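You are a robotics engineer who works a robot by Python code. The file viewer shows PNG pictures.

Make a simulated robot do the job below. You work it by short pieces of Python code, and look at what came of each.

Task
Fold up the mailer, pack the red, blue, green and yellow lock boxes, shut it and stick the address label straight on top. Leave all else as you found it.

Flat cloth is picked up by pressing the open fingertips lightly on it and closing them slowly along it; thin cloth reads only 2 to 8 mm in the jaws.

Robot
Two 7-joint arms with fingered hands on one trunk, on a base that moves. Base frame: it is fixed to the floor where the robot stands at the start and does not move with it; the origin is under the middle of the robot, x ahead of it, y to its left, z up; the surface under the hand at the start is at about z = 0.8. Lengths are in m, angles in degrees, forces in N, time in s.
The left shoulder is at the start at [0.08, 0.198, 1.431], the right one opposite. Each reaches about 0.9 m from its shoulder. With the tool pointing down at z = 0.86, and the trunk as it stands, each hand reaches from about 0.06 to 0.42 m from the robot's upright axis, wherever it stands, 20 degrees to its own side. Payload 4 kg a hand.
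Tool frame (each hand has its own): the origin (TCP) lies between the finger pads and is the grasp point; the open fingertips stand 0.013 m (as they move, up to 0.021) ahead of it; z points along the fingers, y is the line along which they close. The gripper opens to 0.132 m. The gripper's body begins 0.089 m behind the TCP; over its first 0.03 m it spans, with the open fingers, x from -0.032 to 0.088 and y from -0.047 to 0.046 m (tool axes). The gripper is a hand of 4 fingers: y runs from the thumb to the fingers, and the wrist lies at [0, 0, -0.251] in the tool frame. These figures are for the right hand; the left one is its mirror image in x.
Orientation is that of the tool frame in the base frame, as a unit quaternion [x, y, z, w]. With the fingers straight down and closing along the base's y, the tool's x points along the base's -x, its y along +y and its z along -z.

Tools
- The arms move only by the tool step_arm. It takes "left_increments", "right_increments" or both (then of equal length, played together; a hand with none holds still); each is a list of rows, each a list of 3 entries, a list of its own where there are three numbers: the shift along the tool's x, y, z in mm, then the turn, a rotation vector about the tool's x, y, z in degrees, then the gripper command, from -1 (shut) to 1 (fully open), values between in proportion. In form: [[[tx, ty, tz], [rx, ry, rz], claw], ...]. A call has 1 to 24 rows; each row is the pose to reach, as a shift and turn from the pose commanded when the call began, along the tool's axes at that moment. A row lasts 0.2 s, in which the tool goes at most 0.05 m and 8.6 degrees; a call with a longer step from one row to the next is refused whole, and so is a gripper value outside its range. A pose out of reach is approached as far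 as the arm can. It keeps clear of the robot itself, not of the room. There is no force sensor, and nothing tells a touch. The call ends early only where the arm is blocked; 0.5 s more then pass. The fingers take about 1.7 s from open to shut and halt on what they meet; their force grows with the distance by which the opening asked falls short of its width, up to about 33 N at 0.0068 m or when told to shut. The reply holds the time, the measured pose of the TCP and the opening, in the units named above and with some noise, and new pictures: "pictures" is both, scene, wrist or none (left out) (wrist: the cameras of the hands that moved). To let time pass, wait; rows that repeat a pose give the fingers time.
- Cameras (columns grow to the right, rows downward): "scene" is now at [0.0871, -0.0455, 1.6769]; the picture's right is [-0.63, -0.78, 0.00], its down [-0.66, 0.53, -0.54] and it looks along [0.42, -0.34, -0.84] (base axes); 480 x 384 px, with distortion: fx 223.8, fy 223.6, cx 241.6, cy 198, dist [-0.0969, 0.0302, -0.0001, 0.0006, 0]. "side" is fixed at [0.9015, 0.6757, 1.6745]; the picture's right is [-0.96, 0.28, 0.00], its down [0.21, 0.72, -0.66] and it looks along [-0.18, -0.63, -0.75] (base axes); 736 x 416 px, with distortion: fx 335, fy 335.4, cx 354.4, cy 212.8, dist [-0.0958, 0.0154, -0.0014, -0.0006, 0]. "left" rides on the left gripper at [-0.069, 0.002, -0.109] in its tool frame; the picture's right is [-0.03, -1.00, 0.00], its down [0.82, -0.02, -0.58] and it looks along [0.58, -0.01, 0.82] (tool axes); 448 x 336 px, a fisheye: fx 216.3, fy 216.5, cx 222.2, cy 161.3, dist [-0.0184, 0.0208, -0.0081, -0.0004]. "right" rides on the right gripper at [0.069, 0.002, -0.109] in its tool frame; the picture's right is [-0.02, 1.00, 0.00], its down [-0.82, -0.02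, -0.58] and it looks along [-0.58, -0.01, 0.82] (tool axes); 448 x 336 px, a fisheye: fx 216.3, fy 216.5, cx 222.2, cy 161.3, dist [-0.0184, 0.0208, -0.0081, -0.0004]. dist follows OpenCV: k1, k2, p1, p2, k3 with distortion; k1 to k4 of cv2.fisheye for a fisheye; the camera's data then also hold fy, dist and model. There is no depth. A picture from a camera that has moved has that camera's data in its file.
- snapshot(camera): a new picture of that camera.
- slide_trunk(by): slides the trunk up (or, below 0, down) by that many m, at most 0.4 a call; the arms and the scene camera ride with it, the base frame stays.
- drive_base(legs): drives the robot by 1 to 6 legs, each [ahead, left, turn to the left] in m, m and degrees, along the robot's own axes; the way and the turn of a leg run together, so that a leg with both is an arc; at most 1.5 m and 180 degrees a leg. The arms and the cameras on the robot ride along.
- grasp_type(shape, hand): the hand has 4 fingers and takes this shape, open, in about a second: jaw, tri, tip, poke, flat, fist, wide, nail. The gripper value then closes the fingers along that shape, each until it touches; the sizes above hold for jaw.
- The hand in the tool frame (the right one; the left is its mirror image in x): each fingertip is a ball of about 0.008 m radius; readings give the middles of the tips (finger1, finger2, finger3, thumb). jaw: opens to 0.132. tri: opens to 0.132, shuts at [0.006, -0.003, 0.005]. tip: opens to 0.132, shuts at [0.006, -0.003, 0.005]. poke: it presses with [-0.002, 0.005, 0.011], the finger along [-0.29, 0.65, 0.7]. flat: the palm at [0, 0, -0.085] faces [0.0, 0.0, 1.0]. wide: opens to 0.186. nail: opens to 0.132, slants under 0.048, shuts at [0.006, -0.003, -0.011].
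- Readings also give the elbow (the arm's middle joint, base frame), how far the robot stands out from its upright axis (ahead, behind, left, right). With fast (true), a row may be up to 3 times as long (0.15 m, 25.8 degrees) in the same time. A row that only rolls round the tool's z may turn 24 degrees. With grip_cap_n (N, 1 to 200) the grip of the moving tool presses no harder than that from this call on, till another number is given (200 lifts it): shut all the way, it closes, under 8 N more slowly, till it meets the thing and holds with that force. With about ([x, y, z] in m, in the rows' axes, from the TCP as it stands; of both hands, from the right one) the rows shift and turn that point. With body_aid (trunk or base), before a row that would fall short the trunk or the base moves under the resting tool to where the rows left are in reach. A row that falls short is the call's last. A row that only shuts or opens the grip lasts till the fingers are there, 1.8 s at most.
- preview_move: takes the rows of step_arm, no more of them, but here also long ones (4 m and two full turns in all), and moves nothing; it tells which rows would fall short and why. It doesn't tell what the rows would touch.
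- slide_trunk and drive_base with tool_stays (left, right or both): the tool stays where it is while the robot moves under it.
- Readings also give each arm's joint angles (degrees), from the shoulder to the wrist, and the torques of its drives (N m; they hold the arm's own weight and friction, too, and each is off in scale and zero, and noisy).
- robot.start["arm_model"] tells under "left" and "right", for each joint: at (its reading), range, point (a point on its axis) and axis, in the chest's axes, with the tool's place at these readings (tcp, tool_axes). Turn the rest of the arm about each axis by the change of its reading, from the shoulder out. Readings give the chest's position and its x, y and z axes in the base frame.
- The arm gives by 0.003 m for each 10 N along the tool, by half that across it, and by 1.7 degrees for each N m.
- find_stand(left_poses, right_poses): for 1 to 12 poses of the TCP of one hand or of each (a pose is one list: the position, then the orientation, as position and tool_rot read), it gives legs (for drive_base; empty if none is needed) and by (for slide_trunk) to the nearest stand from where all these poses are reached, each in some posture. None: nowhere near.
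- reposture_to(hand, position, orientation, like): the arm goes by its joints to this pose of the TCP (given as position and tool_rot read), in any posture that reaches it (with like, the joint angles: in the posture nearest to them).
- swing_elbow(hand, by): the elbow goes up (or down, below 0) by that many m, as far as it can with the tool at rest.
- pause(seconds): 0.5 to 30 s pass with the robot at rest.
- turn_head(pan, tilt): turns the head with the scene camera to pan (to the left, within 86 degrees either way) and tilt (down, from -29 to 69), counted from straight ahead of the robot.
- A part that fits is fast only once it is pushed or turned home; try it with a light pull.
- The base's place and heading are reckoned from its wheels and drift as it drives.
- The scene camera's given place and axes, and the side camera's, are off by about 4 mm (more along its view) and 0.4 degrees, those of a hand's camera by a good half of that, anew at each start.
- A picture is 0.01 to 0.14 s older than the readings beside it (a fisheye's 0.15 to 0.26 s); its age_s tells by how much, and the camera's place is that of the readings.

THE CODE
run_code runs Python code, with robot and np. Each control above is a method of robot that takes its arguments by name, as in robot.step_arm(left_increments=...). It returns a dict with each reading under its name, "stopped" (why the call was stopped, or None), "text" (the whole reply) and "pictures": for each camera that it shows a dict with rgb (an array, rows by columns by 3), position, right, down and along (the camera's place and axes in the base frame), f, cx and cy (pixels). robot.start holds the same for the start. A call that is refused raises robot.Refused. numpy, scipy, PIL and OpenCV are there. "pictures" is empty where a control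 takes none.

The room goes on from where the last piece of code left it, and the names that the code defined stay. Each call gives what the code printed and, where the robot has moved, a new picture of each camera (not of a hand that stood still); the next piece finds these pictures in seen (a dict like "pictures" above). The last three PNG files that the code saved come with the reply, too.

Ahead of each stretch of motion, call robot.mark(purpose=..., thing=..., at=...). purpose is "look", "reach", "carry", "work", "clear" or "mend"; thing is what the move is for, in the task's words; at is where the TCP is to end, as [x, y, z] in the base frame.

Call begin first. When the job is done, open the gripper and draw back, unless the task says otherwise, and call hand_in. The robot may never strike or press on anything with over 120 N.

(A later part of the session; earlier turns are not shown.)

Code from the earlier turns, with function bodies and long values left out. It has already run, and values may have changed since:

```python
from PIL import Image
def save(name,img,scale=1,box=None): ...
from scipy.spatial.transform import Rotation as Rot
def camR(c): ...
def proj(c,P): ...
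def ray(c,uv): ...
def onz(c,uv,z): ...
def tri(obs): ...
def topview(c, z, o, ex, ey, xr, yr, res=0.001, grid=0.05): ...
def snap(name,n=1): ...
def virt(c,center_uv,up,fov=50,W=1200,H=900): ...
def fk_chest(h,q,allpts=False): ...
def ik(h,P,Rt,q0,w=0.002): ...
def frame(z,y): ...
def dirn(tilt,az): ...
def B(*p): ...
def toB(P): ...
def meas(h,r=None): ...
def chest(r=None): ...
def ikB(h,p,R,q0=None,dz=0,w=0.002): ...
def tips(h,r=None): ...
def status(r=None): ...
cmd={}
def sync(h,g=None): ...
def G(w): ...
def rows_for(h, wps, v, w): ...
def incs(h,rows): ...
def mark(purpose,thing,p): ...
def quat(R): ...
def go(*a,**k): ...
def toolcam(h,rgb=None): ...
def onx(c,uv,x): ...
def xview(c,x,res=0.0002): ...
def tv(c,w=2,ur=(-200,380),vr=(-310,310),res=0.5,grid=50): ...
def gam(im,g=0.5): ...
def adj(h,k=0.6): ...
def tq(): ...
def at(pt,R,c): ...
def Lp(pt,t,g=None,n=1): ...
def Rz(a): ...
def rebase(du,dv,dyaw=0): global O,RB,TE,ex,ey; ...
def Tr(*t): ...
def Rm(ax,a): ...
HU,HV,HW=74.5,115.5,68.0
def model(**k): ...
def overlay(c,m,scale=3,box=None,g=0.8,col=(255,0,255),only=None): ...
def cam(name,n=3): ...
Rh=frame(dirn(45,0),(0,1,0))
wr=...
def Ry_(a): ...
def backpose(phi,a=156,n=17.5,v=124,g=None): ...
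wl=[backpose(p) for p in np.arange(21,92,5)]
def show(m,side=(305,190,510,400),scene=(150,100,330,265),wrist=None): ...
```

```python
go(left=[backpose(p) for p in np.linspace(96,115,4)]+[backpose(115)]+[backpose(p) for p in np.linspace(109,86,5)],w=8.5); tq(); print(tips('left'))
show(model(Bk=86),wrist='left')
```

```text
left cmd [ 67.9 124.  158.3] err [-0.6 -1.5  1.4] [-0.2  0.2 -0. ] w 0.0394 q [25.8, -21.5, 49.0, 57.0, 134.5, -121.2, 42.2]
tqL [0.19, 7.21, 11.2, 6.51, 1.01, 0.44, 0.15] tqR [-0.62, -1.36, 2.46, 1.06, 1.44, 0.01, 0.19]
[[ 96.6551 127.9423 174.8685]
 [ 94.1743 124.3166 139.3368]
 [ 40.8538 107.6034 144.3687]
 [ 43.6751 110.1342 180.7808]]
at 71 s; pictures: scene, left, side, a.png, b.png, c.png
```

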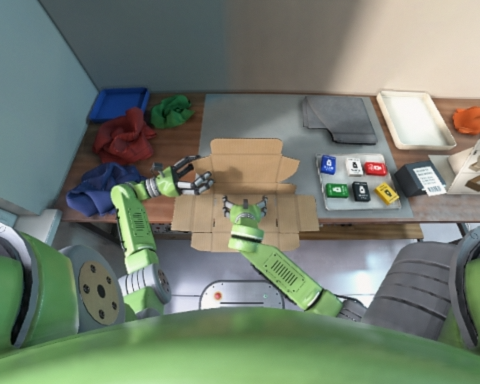

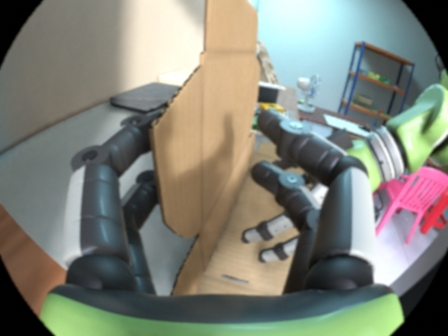

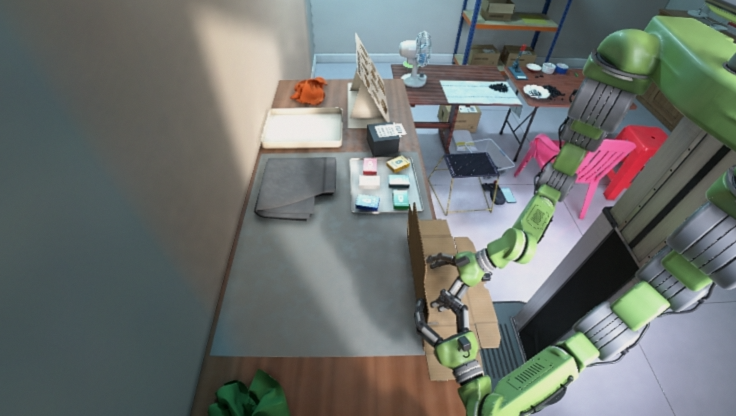

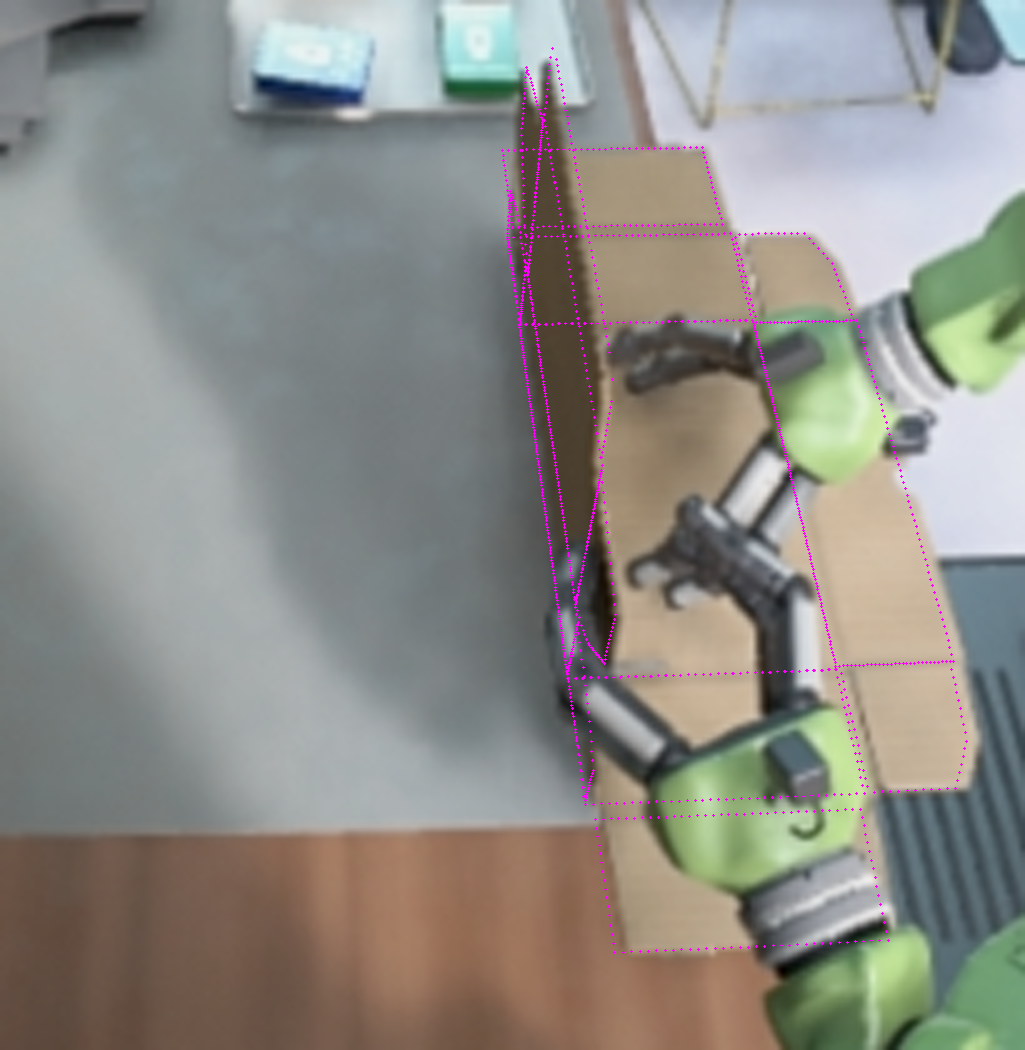

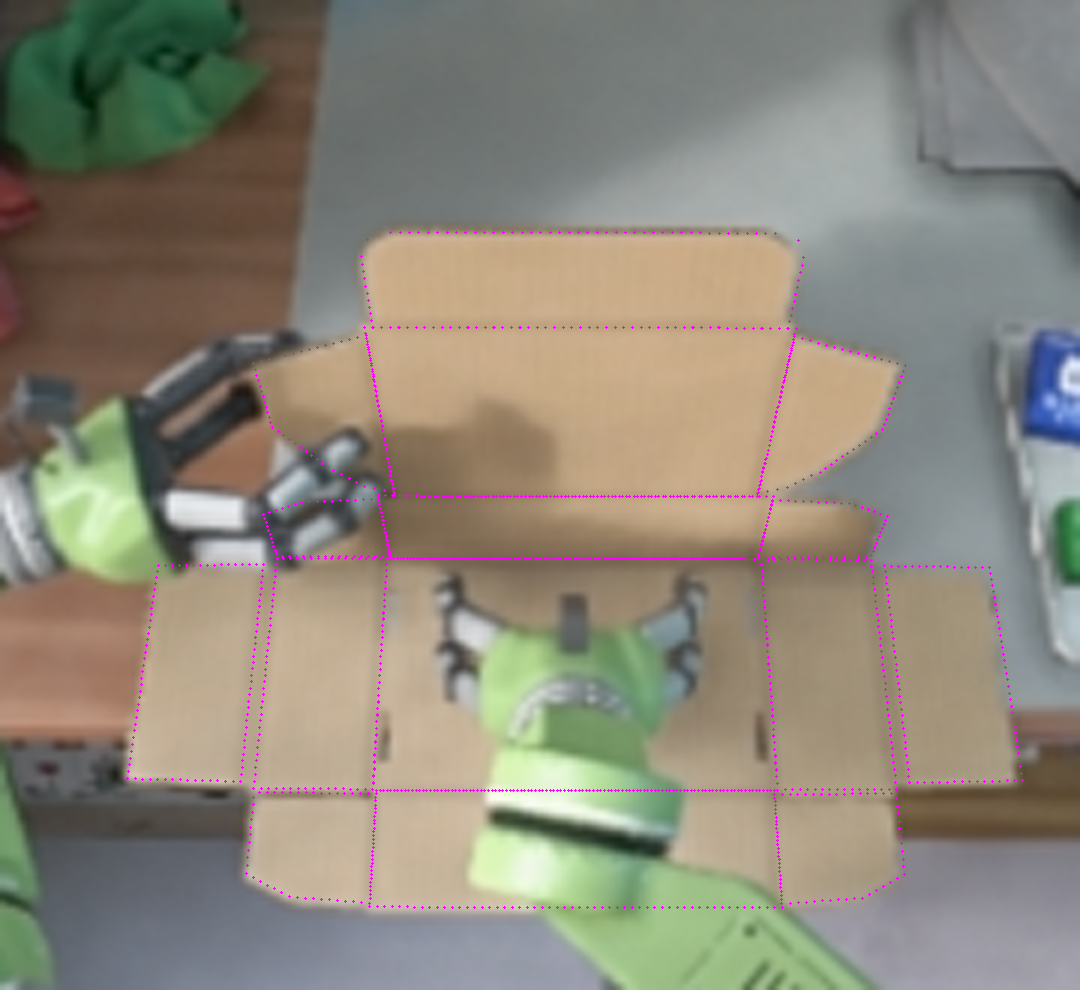

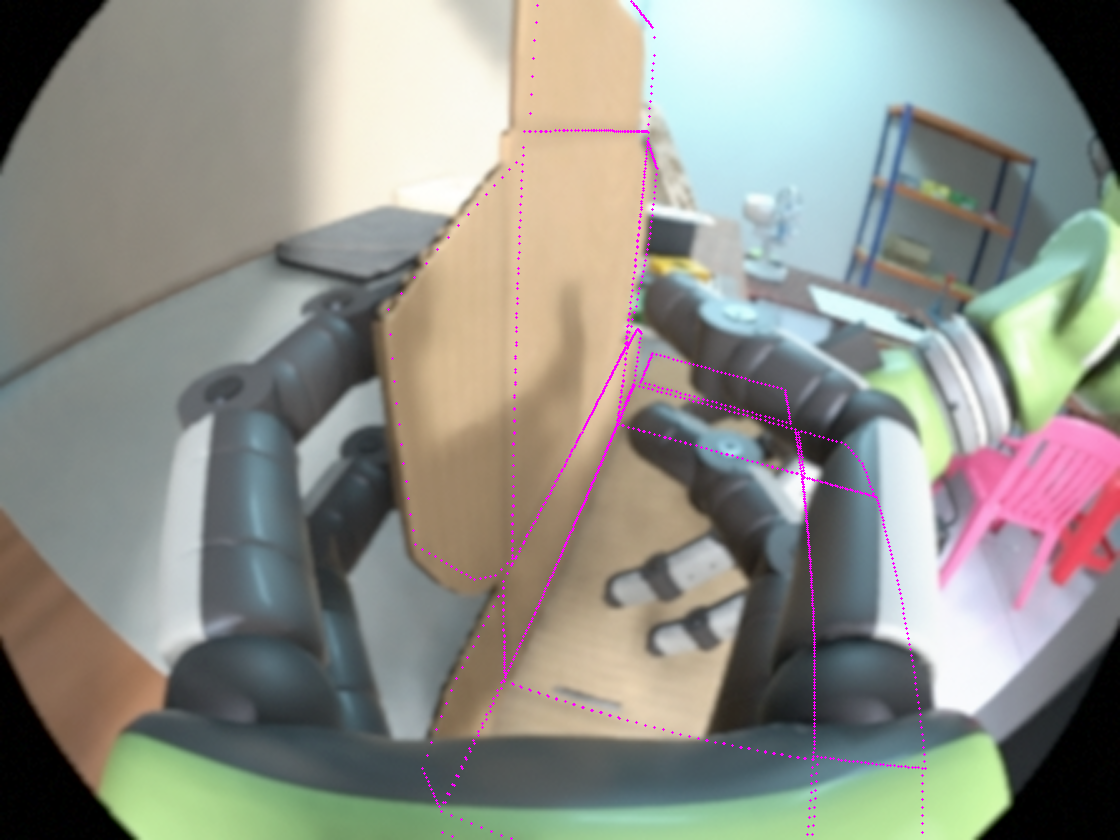

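```python
go(left=[backpose(p) for p in np.linspace(81,68,3)],w=8.5); tq()
show(model(Bk=75),wrist='left')
```

```text
left cmd [116.7 124.  152.7] err [ 0.2 -0.6  2.7] [ 0.   0.2 -0.1] w 0.04 q [22.9, -15.1, 49.7, 51.1, 125.8, -113.0, 56.0]
tqL [0.28, 8.91, 11.98, 6.66, 0.96, 0.46, 0.09] tqR [-0.78, -1.29, 2.49, 1.35, 1.3, -0.05, 0.19]
at 72 s; pictures: scene, left, side, a.png, b.png, c.png
```

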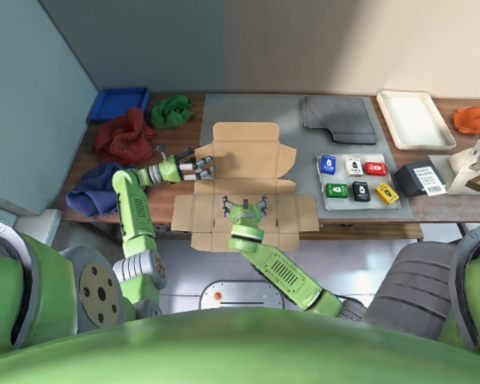

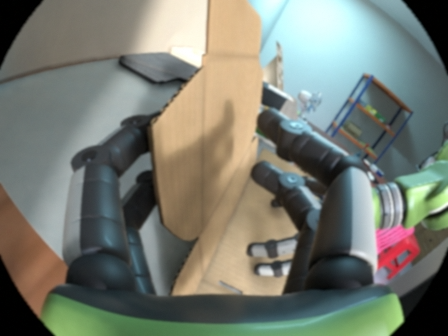

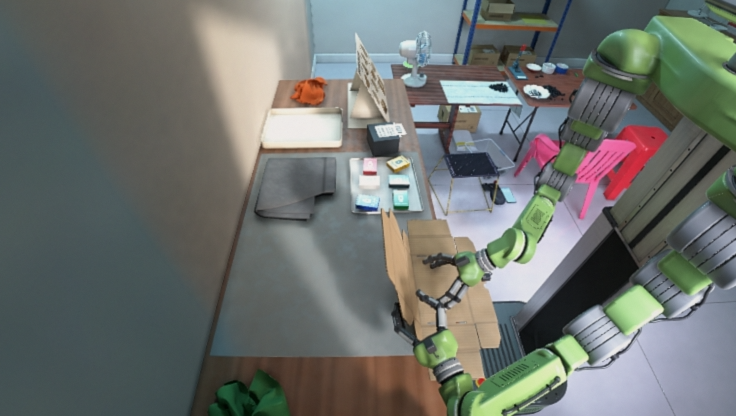

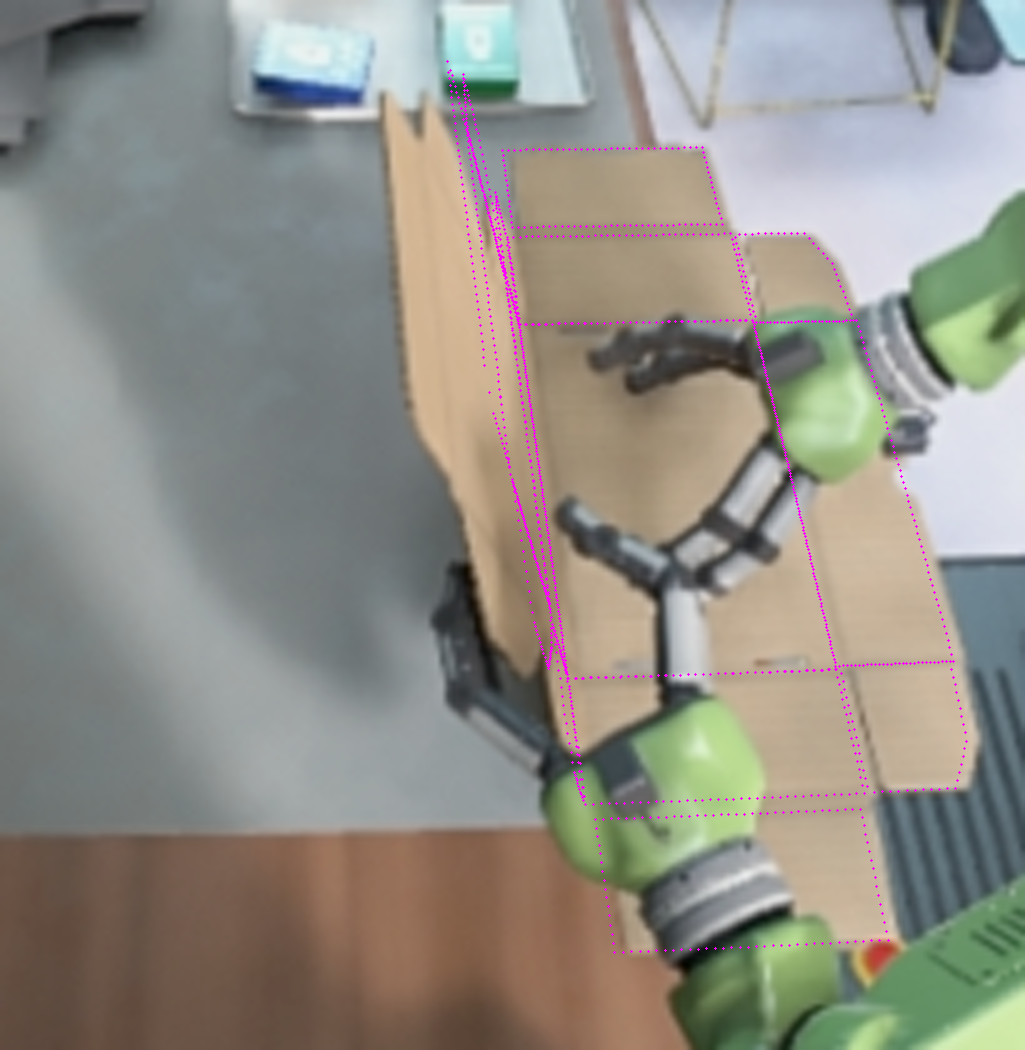

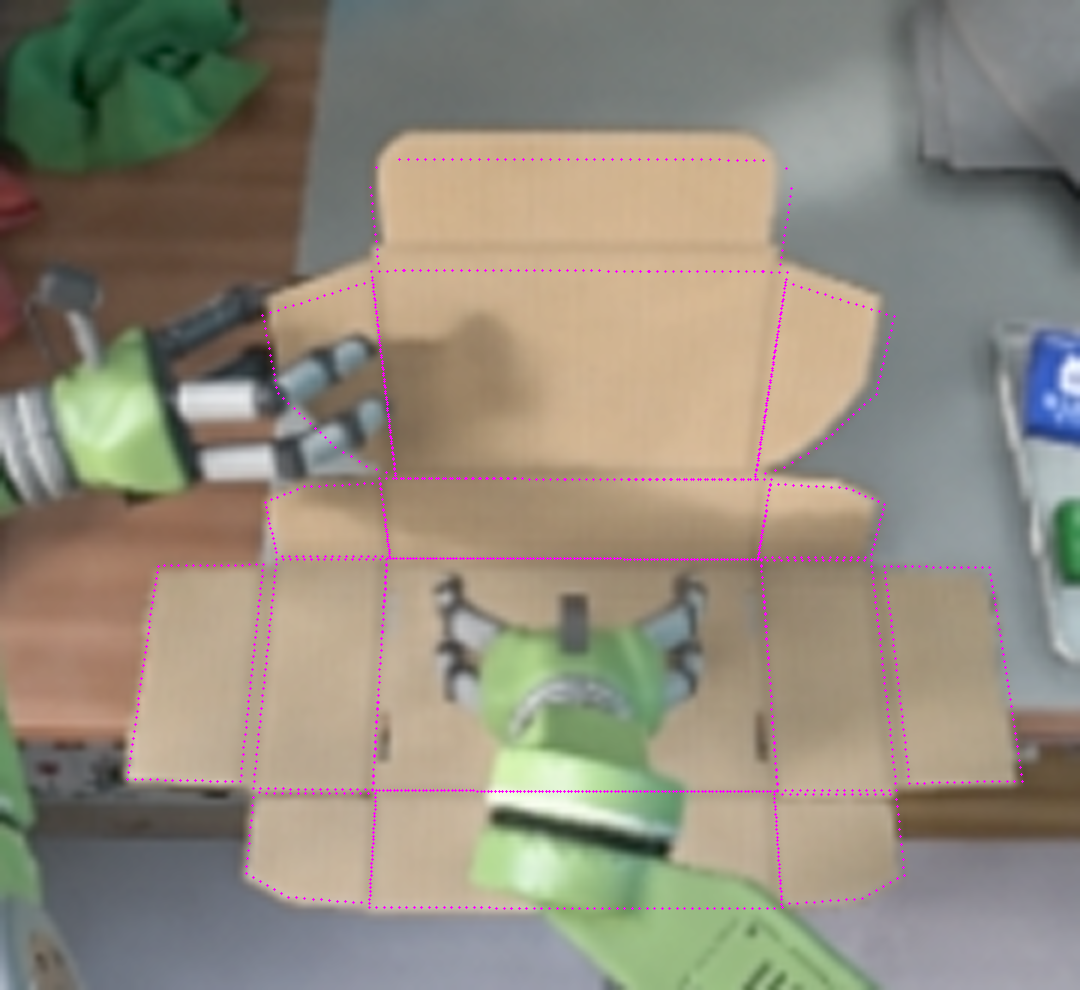

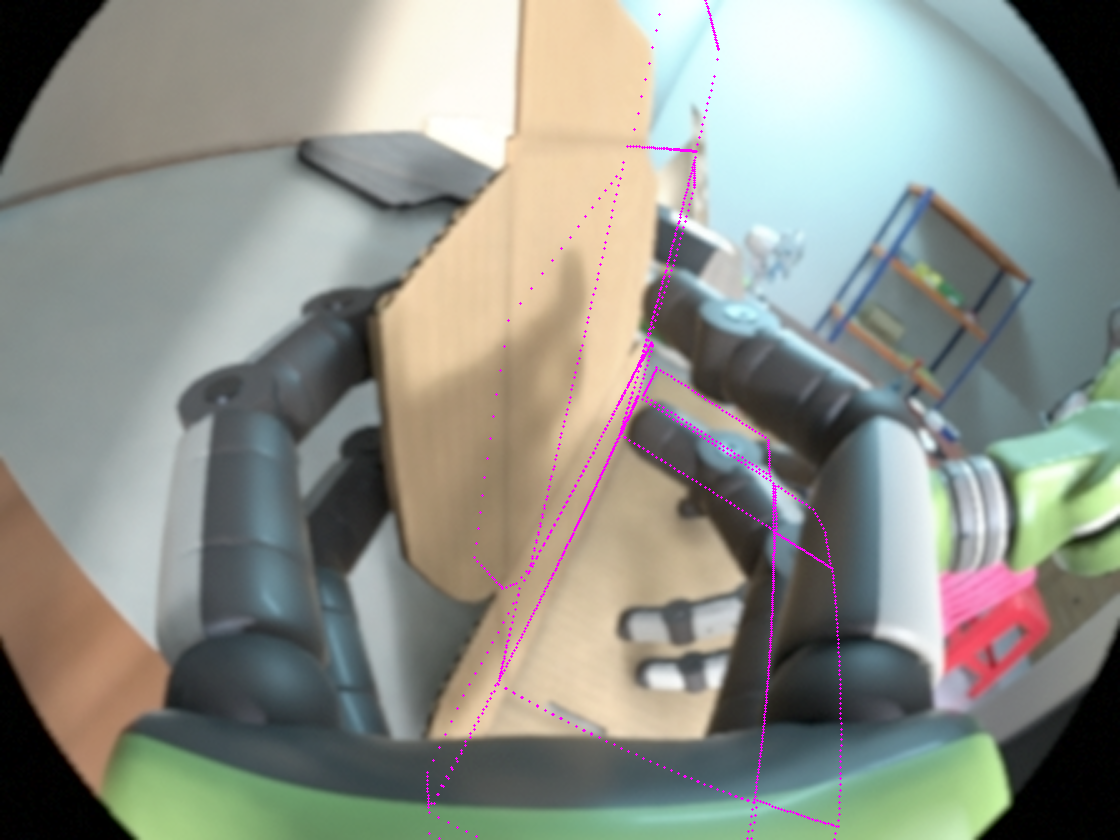

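```python
mark('work','ease the mailer back wall to its rest angle',backpose(48)[0])
go(left=[backpose(p) for p in np.linspace(63,48,4)],w=8.5); tq()
show(model(Bk=50),wrist='left')
```

```text
left cmd [165.9 124.  129.1] err [ 0.4 -2.6  0.3] [-0.1  0.4  0. ] w 0.0395 q [20.0, -8.6, 48.8, 44.0, 115.6, -102.2, 69.8]
tqL [-0.41, 10.61, 12.77, 6.78, 0.97, 0.4, 0.05] tqR [-0.55, -1.92, 2.48, 1.76, 1.42, 0.05, 0.16]
at 73 s; pictures: scene, left, side, a.png, b.png, c.png
```

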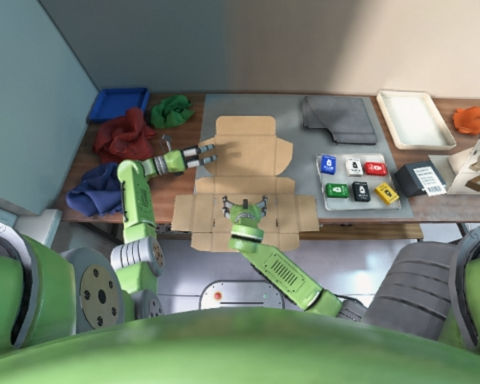

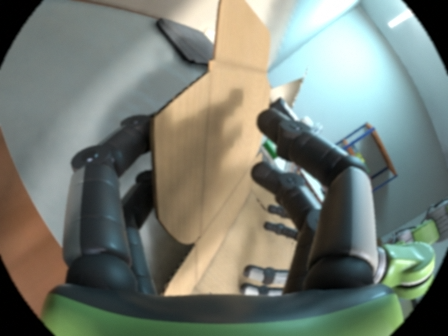

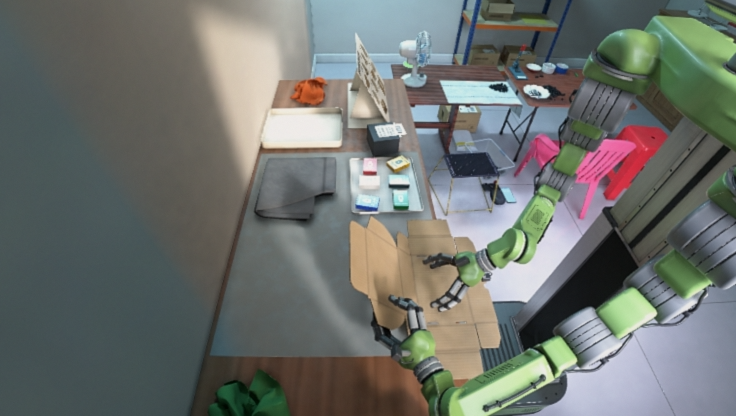

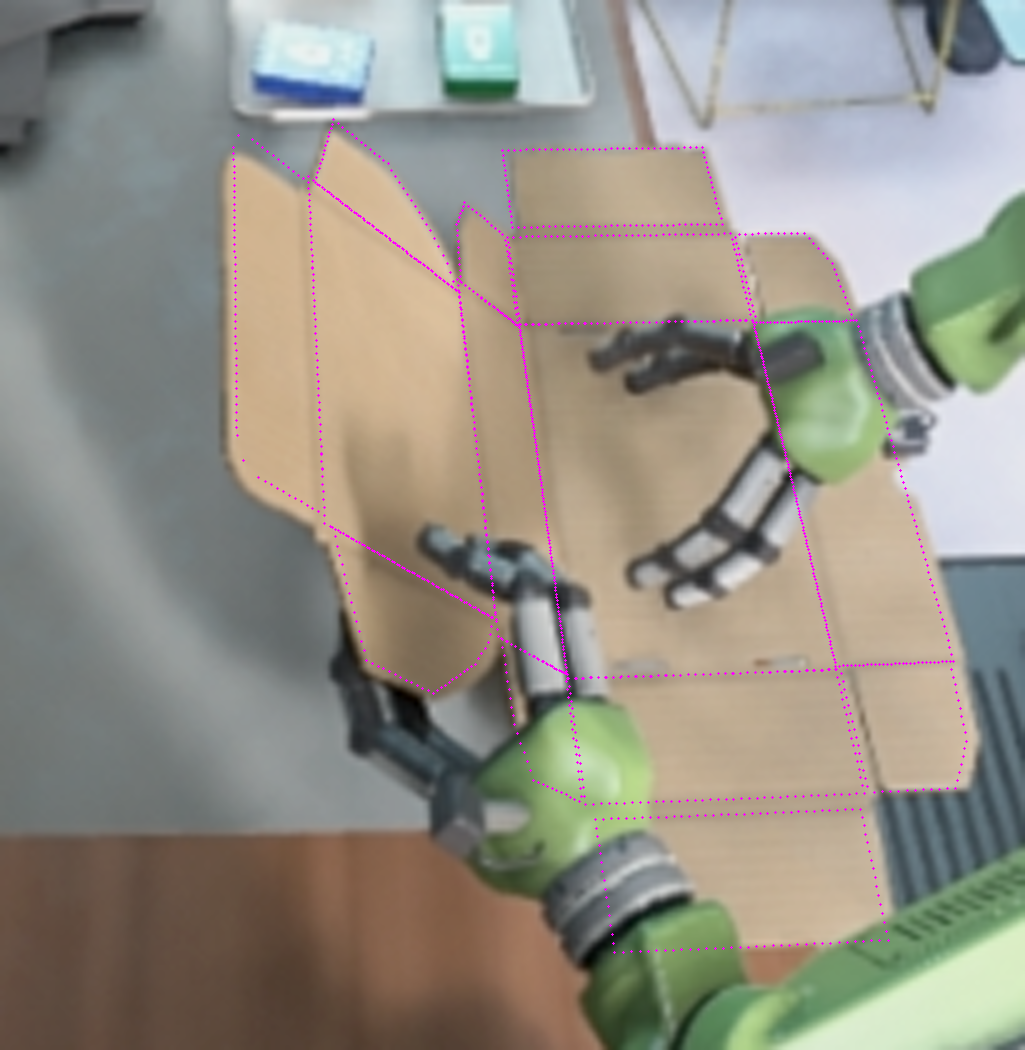

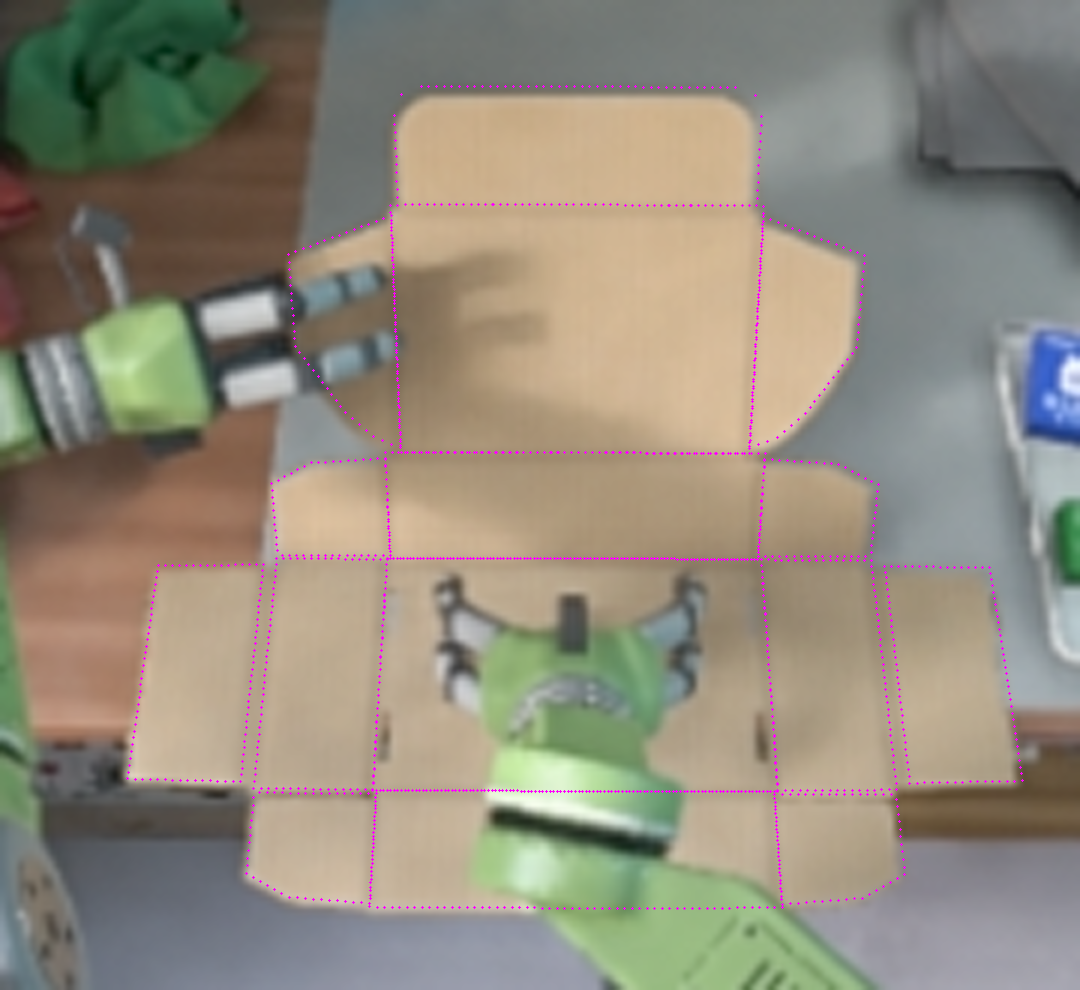

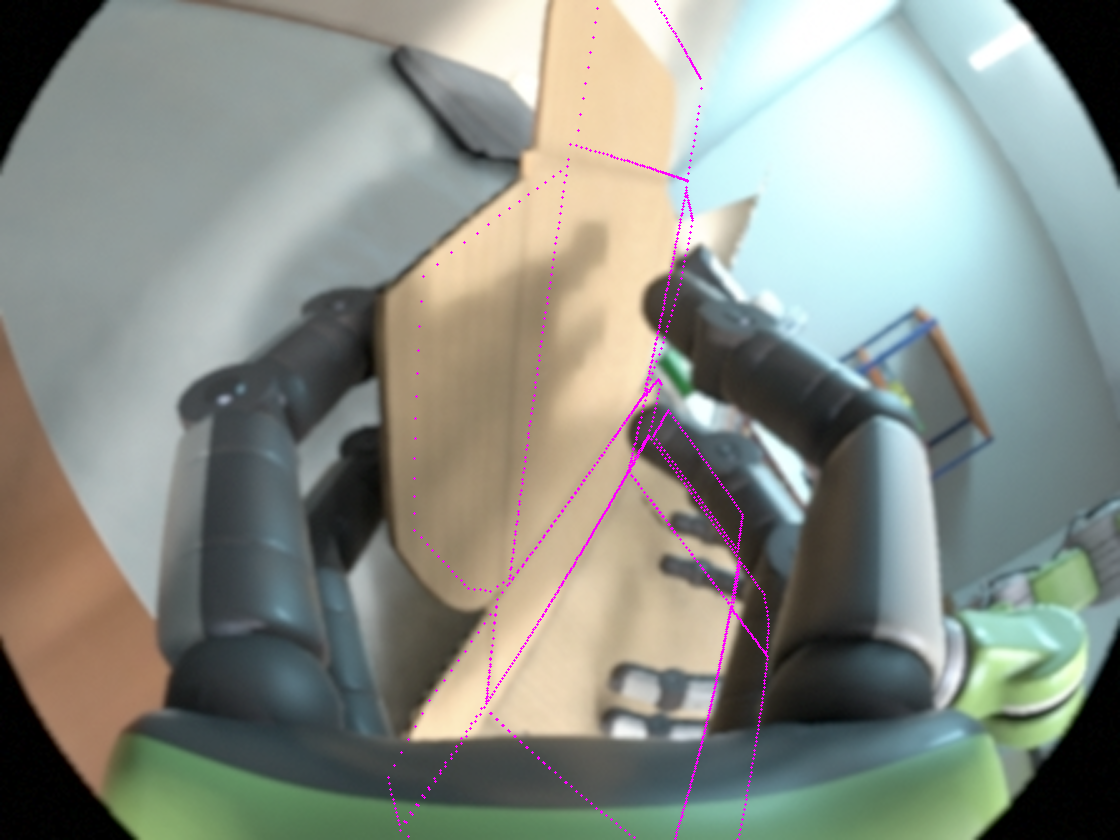

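```python
go(left=[backpose(p) for p in np.linspace(43,28,4)],w=8.5); tq()
show(model(Bk=30),wrist='left',side=(290,190,510,400))
```

```text
left cmd [204.  124.   90.2] err [-1.  -0.7  2.3] [0.  0.1 0.2] w 0.0395 q [16.8, -0.4, 50.0, 33.6, 100.6, -96.8, 96.9]
tqL [-0.51, 12.55, 12.78, 6.68, 0.95, 0.4, 0.09] tqR [-1.11, -1.62, 2.74, 1.06, 1.23, -0.23, 0.25]
at 75 s; pictures: scene, left, side, a.png, b.png, c.png
```

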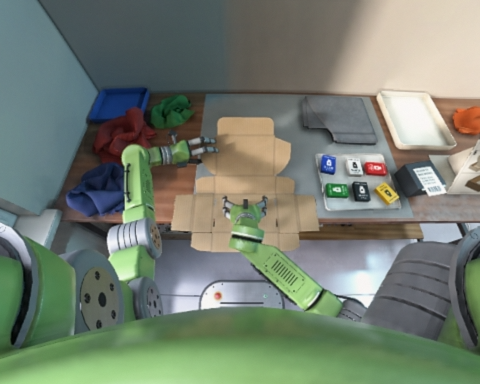

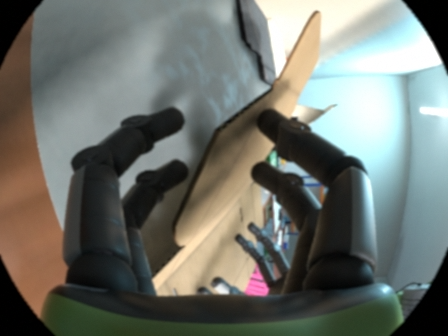

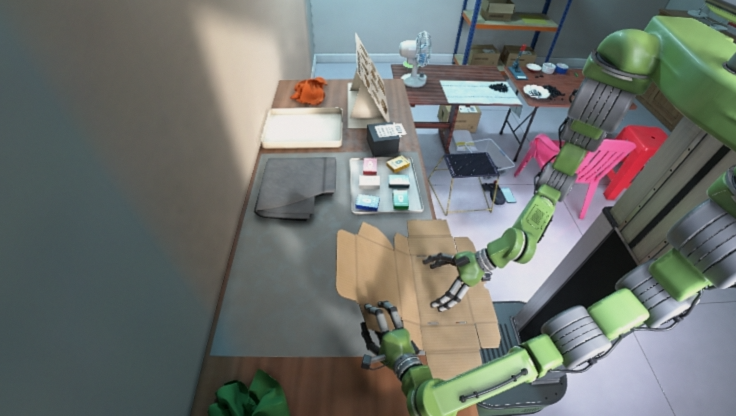

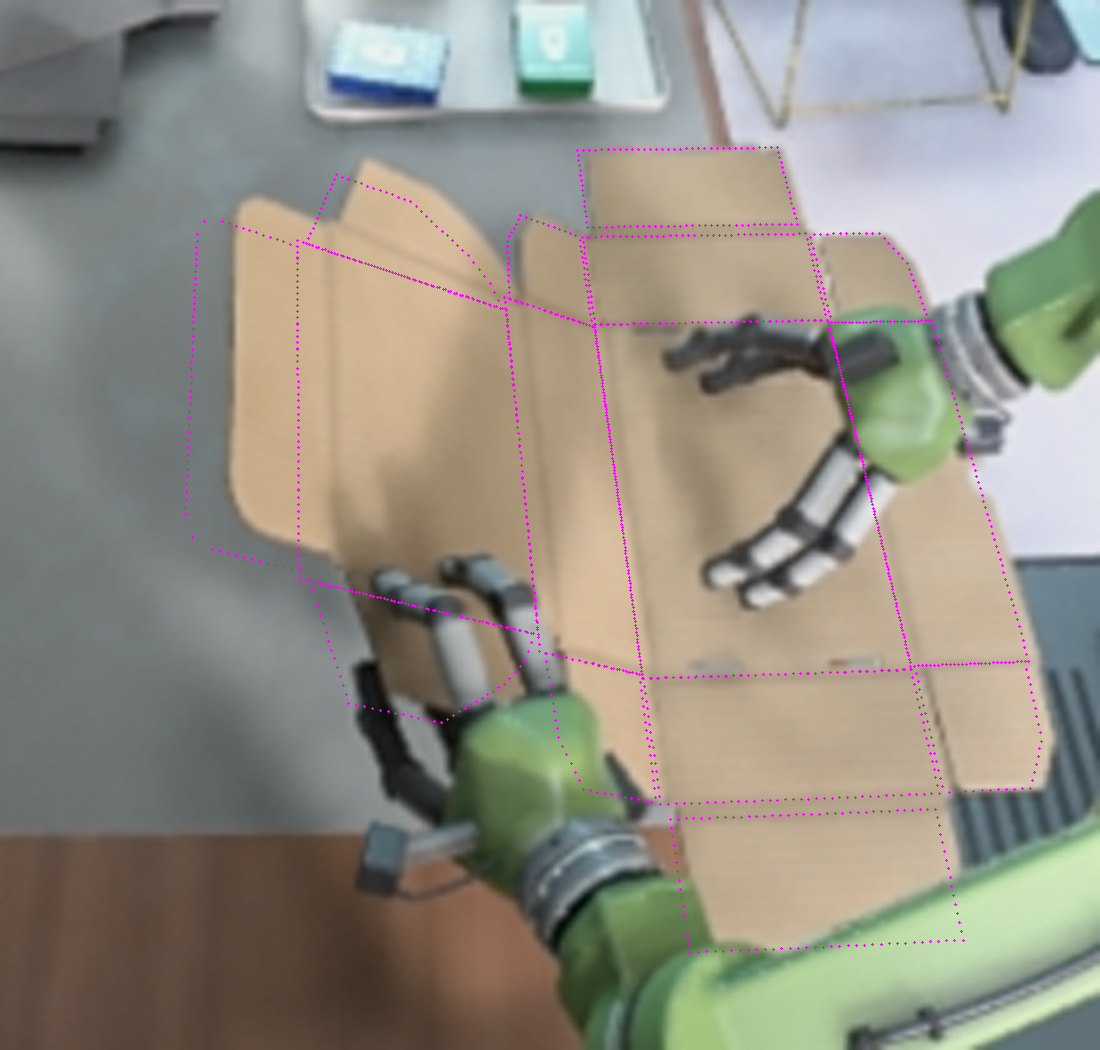

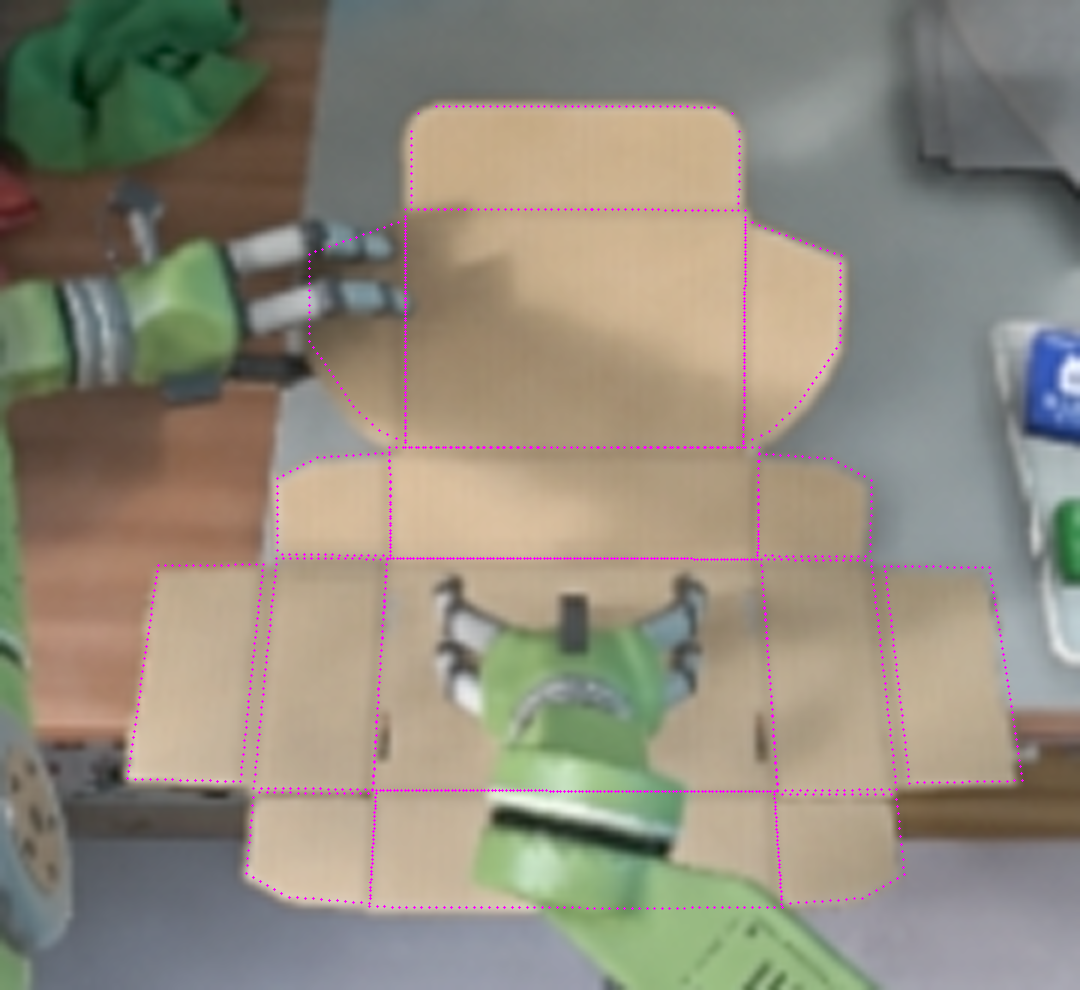

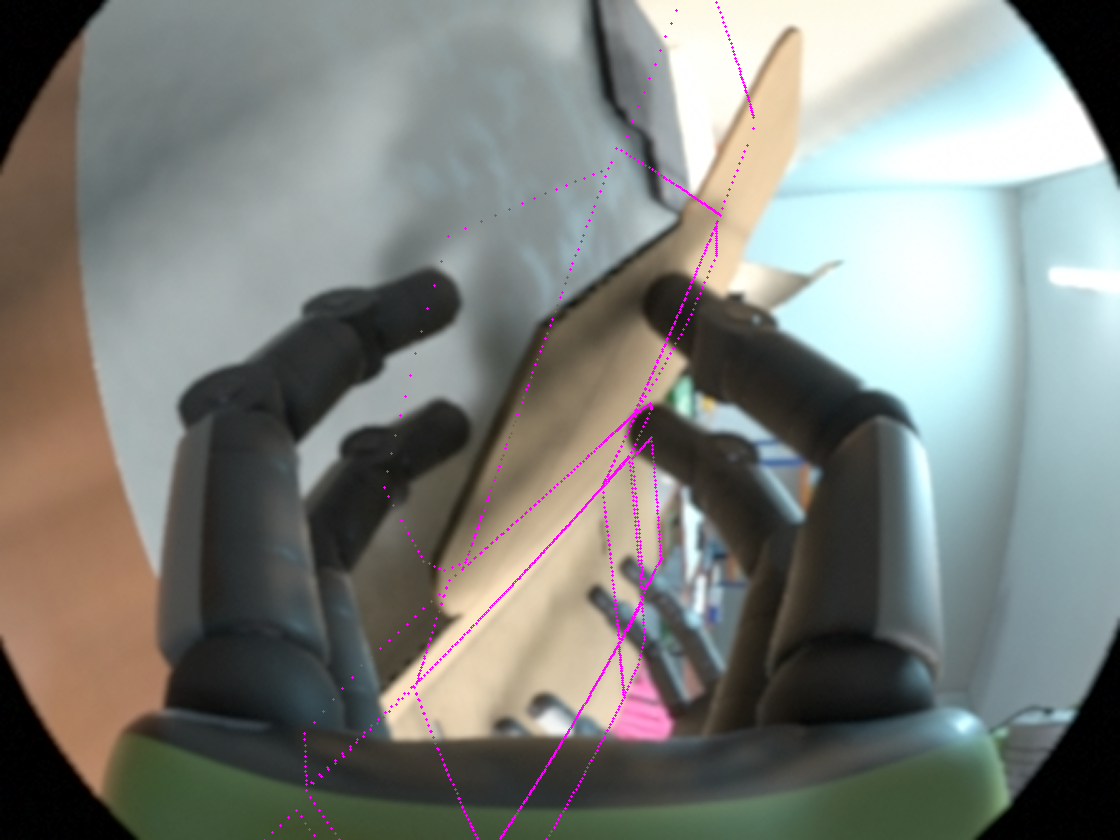

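```python
def fork(phi,a=154,v=132,op=40):
    s=np.clip((phi-38)/50,0,1)
    n=np.array([-np.sin(np.radians(phi)),0,np.cos(np.radians(phi))])
    z=dirn(66-4*np.clip((phi-90)/60,0,1),-70-20*s)
    R=frame(z,-n)
    pt=np.array([HU,v,1.5])+Ry_(-phi)@np.array([a,0,-9.5])
    return (at(pt,R,(0,op/2+8,5)),R,G(op))
print(cmd['left'][0],fork(36)[0],np.degrees(Rot.from_matrix(cmd['left'][1].T@fork(36)[1]).magnitude()))
for phi in (60,90,130,165): print(phi,fork(phi)[0],ikB('left',*fork(phi)[:2]))
Rs=frame(dirn(32,90),(1,0,0))
wr=[((20,0,40),None,None,2),((10,-60,62),frame(dirn(38,25),(0.5,1,0)),G(110)),((15,-200,55),Rs,G(80)),((15,-226,34),Rs,None)]
go(right=wr,left=[fork(36)],preview=True)
```

```text
[204.0241 124.      90.1891] [189.1655 121.9382 105.9502] 23.72673664606505
60 [134.7794 126.8898 142.7864] (array([  18.7194,   -6.6975,   56.3742,   46.4049,  109.4728, -123.4899,   70.0561]), np.float64(2.5647804966321573e-05), np.float64(9.616821171966836e-06))
90 [ 56.     136.5677 157.5337] (array([  22.1057,  -16.1681,   65.8945,   48.0602,  128.6565, -149.7021,   59.8254]), np.float64(8.053947085026782e-05), np.float64(1.940730573085934e-05))
130 [-39.6135 144.007  112.8103] (array([  28.8671,  -38.7255,   73.3739,   57.9507,  131.3841, -159.5906,   21.943 ]), np.float64(0.0017843000542571204), np.float64(0.002707419175526307))
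165 [-79.9248 148.9935  29.2246] (array([  33.1036,  -32.4519,   48.5603,   70.091 ,  125.7104, -159.263 ,  -23.8574]), np.float64(0.0006602883673600205), np.float64(0.00024240661281813312))
18 rows; every row is in reach
left fingertips at the last pose, as now bent (base frame): [[0.775, 0.358, 0.896], [0.747, 0.365, 0.875], [0.712, 0.345, 0.914], [0.741, 0.338, 0.935]]
right fingertips at the last pose, as now bent (base frame): [[0.553, 0.067, 0.838], [0.545, 0.038, 0.819], [0.414, 0.073, 0.819], [0.422, 0.103, 0.838]]
at 75 s; pictures: scene, side
```

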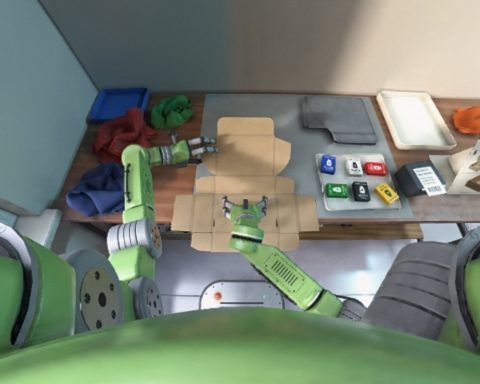

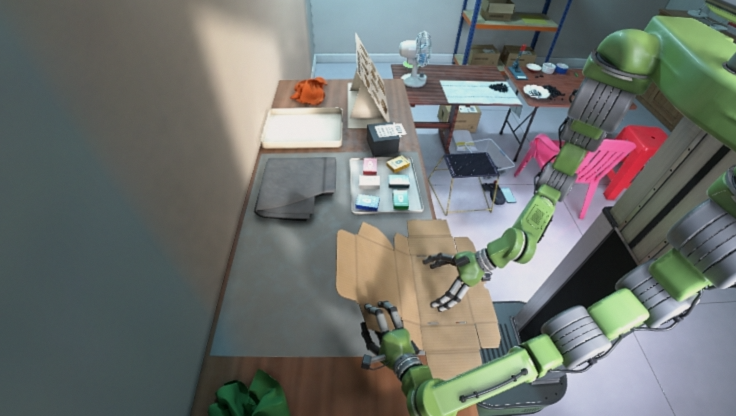

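```python
mark('reach','mailer right side flap, to hold it down',(15,-226,20))
go(right=wr,left=[fork(36)+(4,)])
last=robot.drive_base(legs=[[-0.06,0,0]],tool_stays='both'); status()
sync('left');sync('right')
go(right=[((15,-226,28),Rs,None,2),((15,-226,19),Rs,None,3)]);tq();print(tips('right'))
show(model(Bk=44),wrist='left',side=(290,190,510,400))
```

```text
STOPPED stopped in row 13 (right hand): the arm was blocked (arm near the robot's body); the commanded pose is now the measured one
time: 78.1
left_position: [0.7422, 0.3554, 0.9065]
left_tool_rot: [0.253, 0.801, -0.502, 0.204]
left_grip_width: 0.0395
left_shape: jaw
left_fingertips: [[-0.0177, 0.028, 0.005], [0.0181, 0.0284, 0.0056], [0.0185, -0.0281, 0.0048], [-0.0181, -0.0282, 0.0056]]
left_joint angles: [16.2, -2.1, 53.1, 38.3, 98.6, -104.4, 83.9]
left_joint torques: [-0.12, 12.76, 13.07, 6.6, 0.91, 0.41, 0.08]
left_elbow: [0.4177, 0.5783, 1.0497]
right_position: [0.5048, 0.1553, 0.8577]
right_tool_rot: [0.588, 0.782, 0.202, 0.043]
right_grip_width: 0.091
right_shape: jaw
right_fingertips: [[0.0183, 0.0534, 0.0048], [-
t 78.1 stopped stopped in row 13 (right hand): the arm was blocked (arm near the robot's body); the commanded pose is now the measured one chest z 1.2965
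left p [189.1 119.7 106.5] z [ 0.31  -0.857 -0.412] y [ 0.492  0.516 -0.702] w 0.0395 jaw q [16.2, -2.1, 53.1, 38.3, 98.6, -104.4, 83.9] tq [-0.12, 12.76, 13.07, 6.6, 0.91, 0.41, 0.08]
right p [  12.9 -135.9   57.7] z [ 0.224  0.336 -0.915] y [0.81  0.457 0.367] w 0.091 jaw q [7.0, -45.0, 67.0, 84.8, 60.3, -116.6, 4.6] tq [-0.21, 3.04, 10.14, 6.72, 0.23, 0.43, 0.05]
Traceback (most recent call last):
  File "code40", line 3, in <module>
    go(right=wr,left=[fork(36)+(4,)])
    ~~^^^^^^^^^^^^^^^^^^^^^^^^^^^^^^^
  File "code11", line 9, in go
    status(); raise RuntimeError('stopped')
              ^^^^^^^^^^^^^^^^^^^^^^^^^^^^^
RuntimeError: stopped
at 78 s; pictures: scene, right, left, side
```

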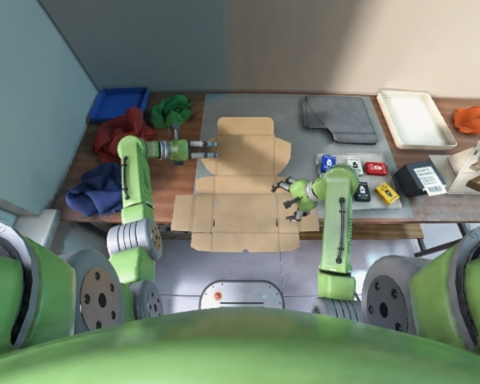

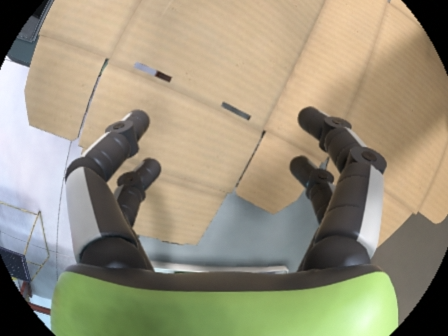

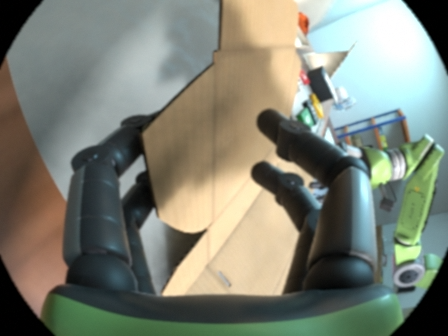

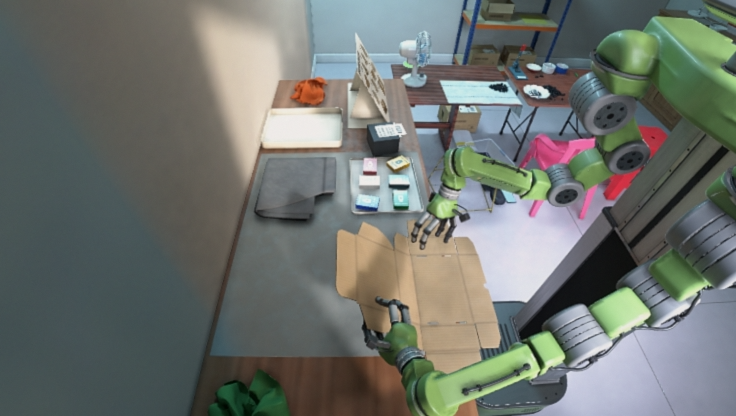

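```python
last=robot.drive_base(legs=[[-0.07,0,0]],tool_stays='both'); status()
sync('left');sync('right')
go(right=[((15,-200,52),Rs,G(80)),((15,-226,32),Rs,None),((15,-226,27),Rs,None)]);tq();adj('right',0.6);adj('left',0.5)
go(right=[((15,-226,19),Rs,None,3)]);tq();print(tips('right'))
show(model(Bk=38),wrist='left',side=(290,190,510,400),scene=(150,90,330,255))
```

```text
t 80.6 stopped None chest z 1.2975
left p [189.3 119.6 106.4] z [ 0.313 -0.856 -0.411] y [ 0.493  0.516 -0.7  ] w 0.0395 jaw q [14.1, 20.0, 38.0, 25.6, 96.5, -98.7, 76.9] tq [0.15, 16.92, 13.37, 6.62, 0.87, 0.34, 0.04]
right p [  13.3 -135.9   57.3] z [ 0.225  0.336 -0.915] y [0.809 0.459 0.368] w 0.0912 jaw q [5.6, -29.3, 65.4, 70.5, 59.5, -115.8, 5.3] tq [-0.27, 6.82, 11.22, 6.39, 0.27, 0.4, 0.07]
right cmd [  15. -226.   27.] err [-0.6 -0.9  1.5] [-0.1  0.1  0.3] w 0.0805 q [23.1, -8.9, 65.2, 35.8, 77.3, -130.4, 28.3]
tqL [0.1, 16.64, 13.14, 6.46, 0.91, 0.32, 0.12] tqR [0.32, 9.9, 11.22, 5.87, 0.07, 0.22, 0.01]
right cmd [  15. -226.   19.] err [2.5 0.9 6.2] [-0.4 -0.1  0.2] w 0.0794 q [22.9, -7.8, 64.0, 35.6, 76.6, -129.5, 27.7]
tqL [-0.42, 16.86, 13.21, 6.32, 0.9, 0.34, 0.06] tqR [0.35, 4.82, 5.46, 2.09, -2.06, -0.71, -0.03]
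[[  65.1783 -206.6049   30.01  ]
 [  64.2948 -238.2676   12.3835]
 [ -31.6047 -238.6308   12.3841]
 [ -30.9237 -205.9204   29.8339]]
at 84 s; pictures: scene, right, side, a.png, b.png, c.png
```

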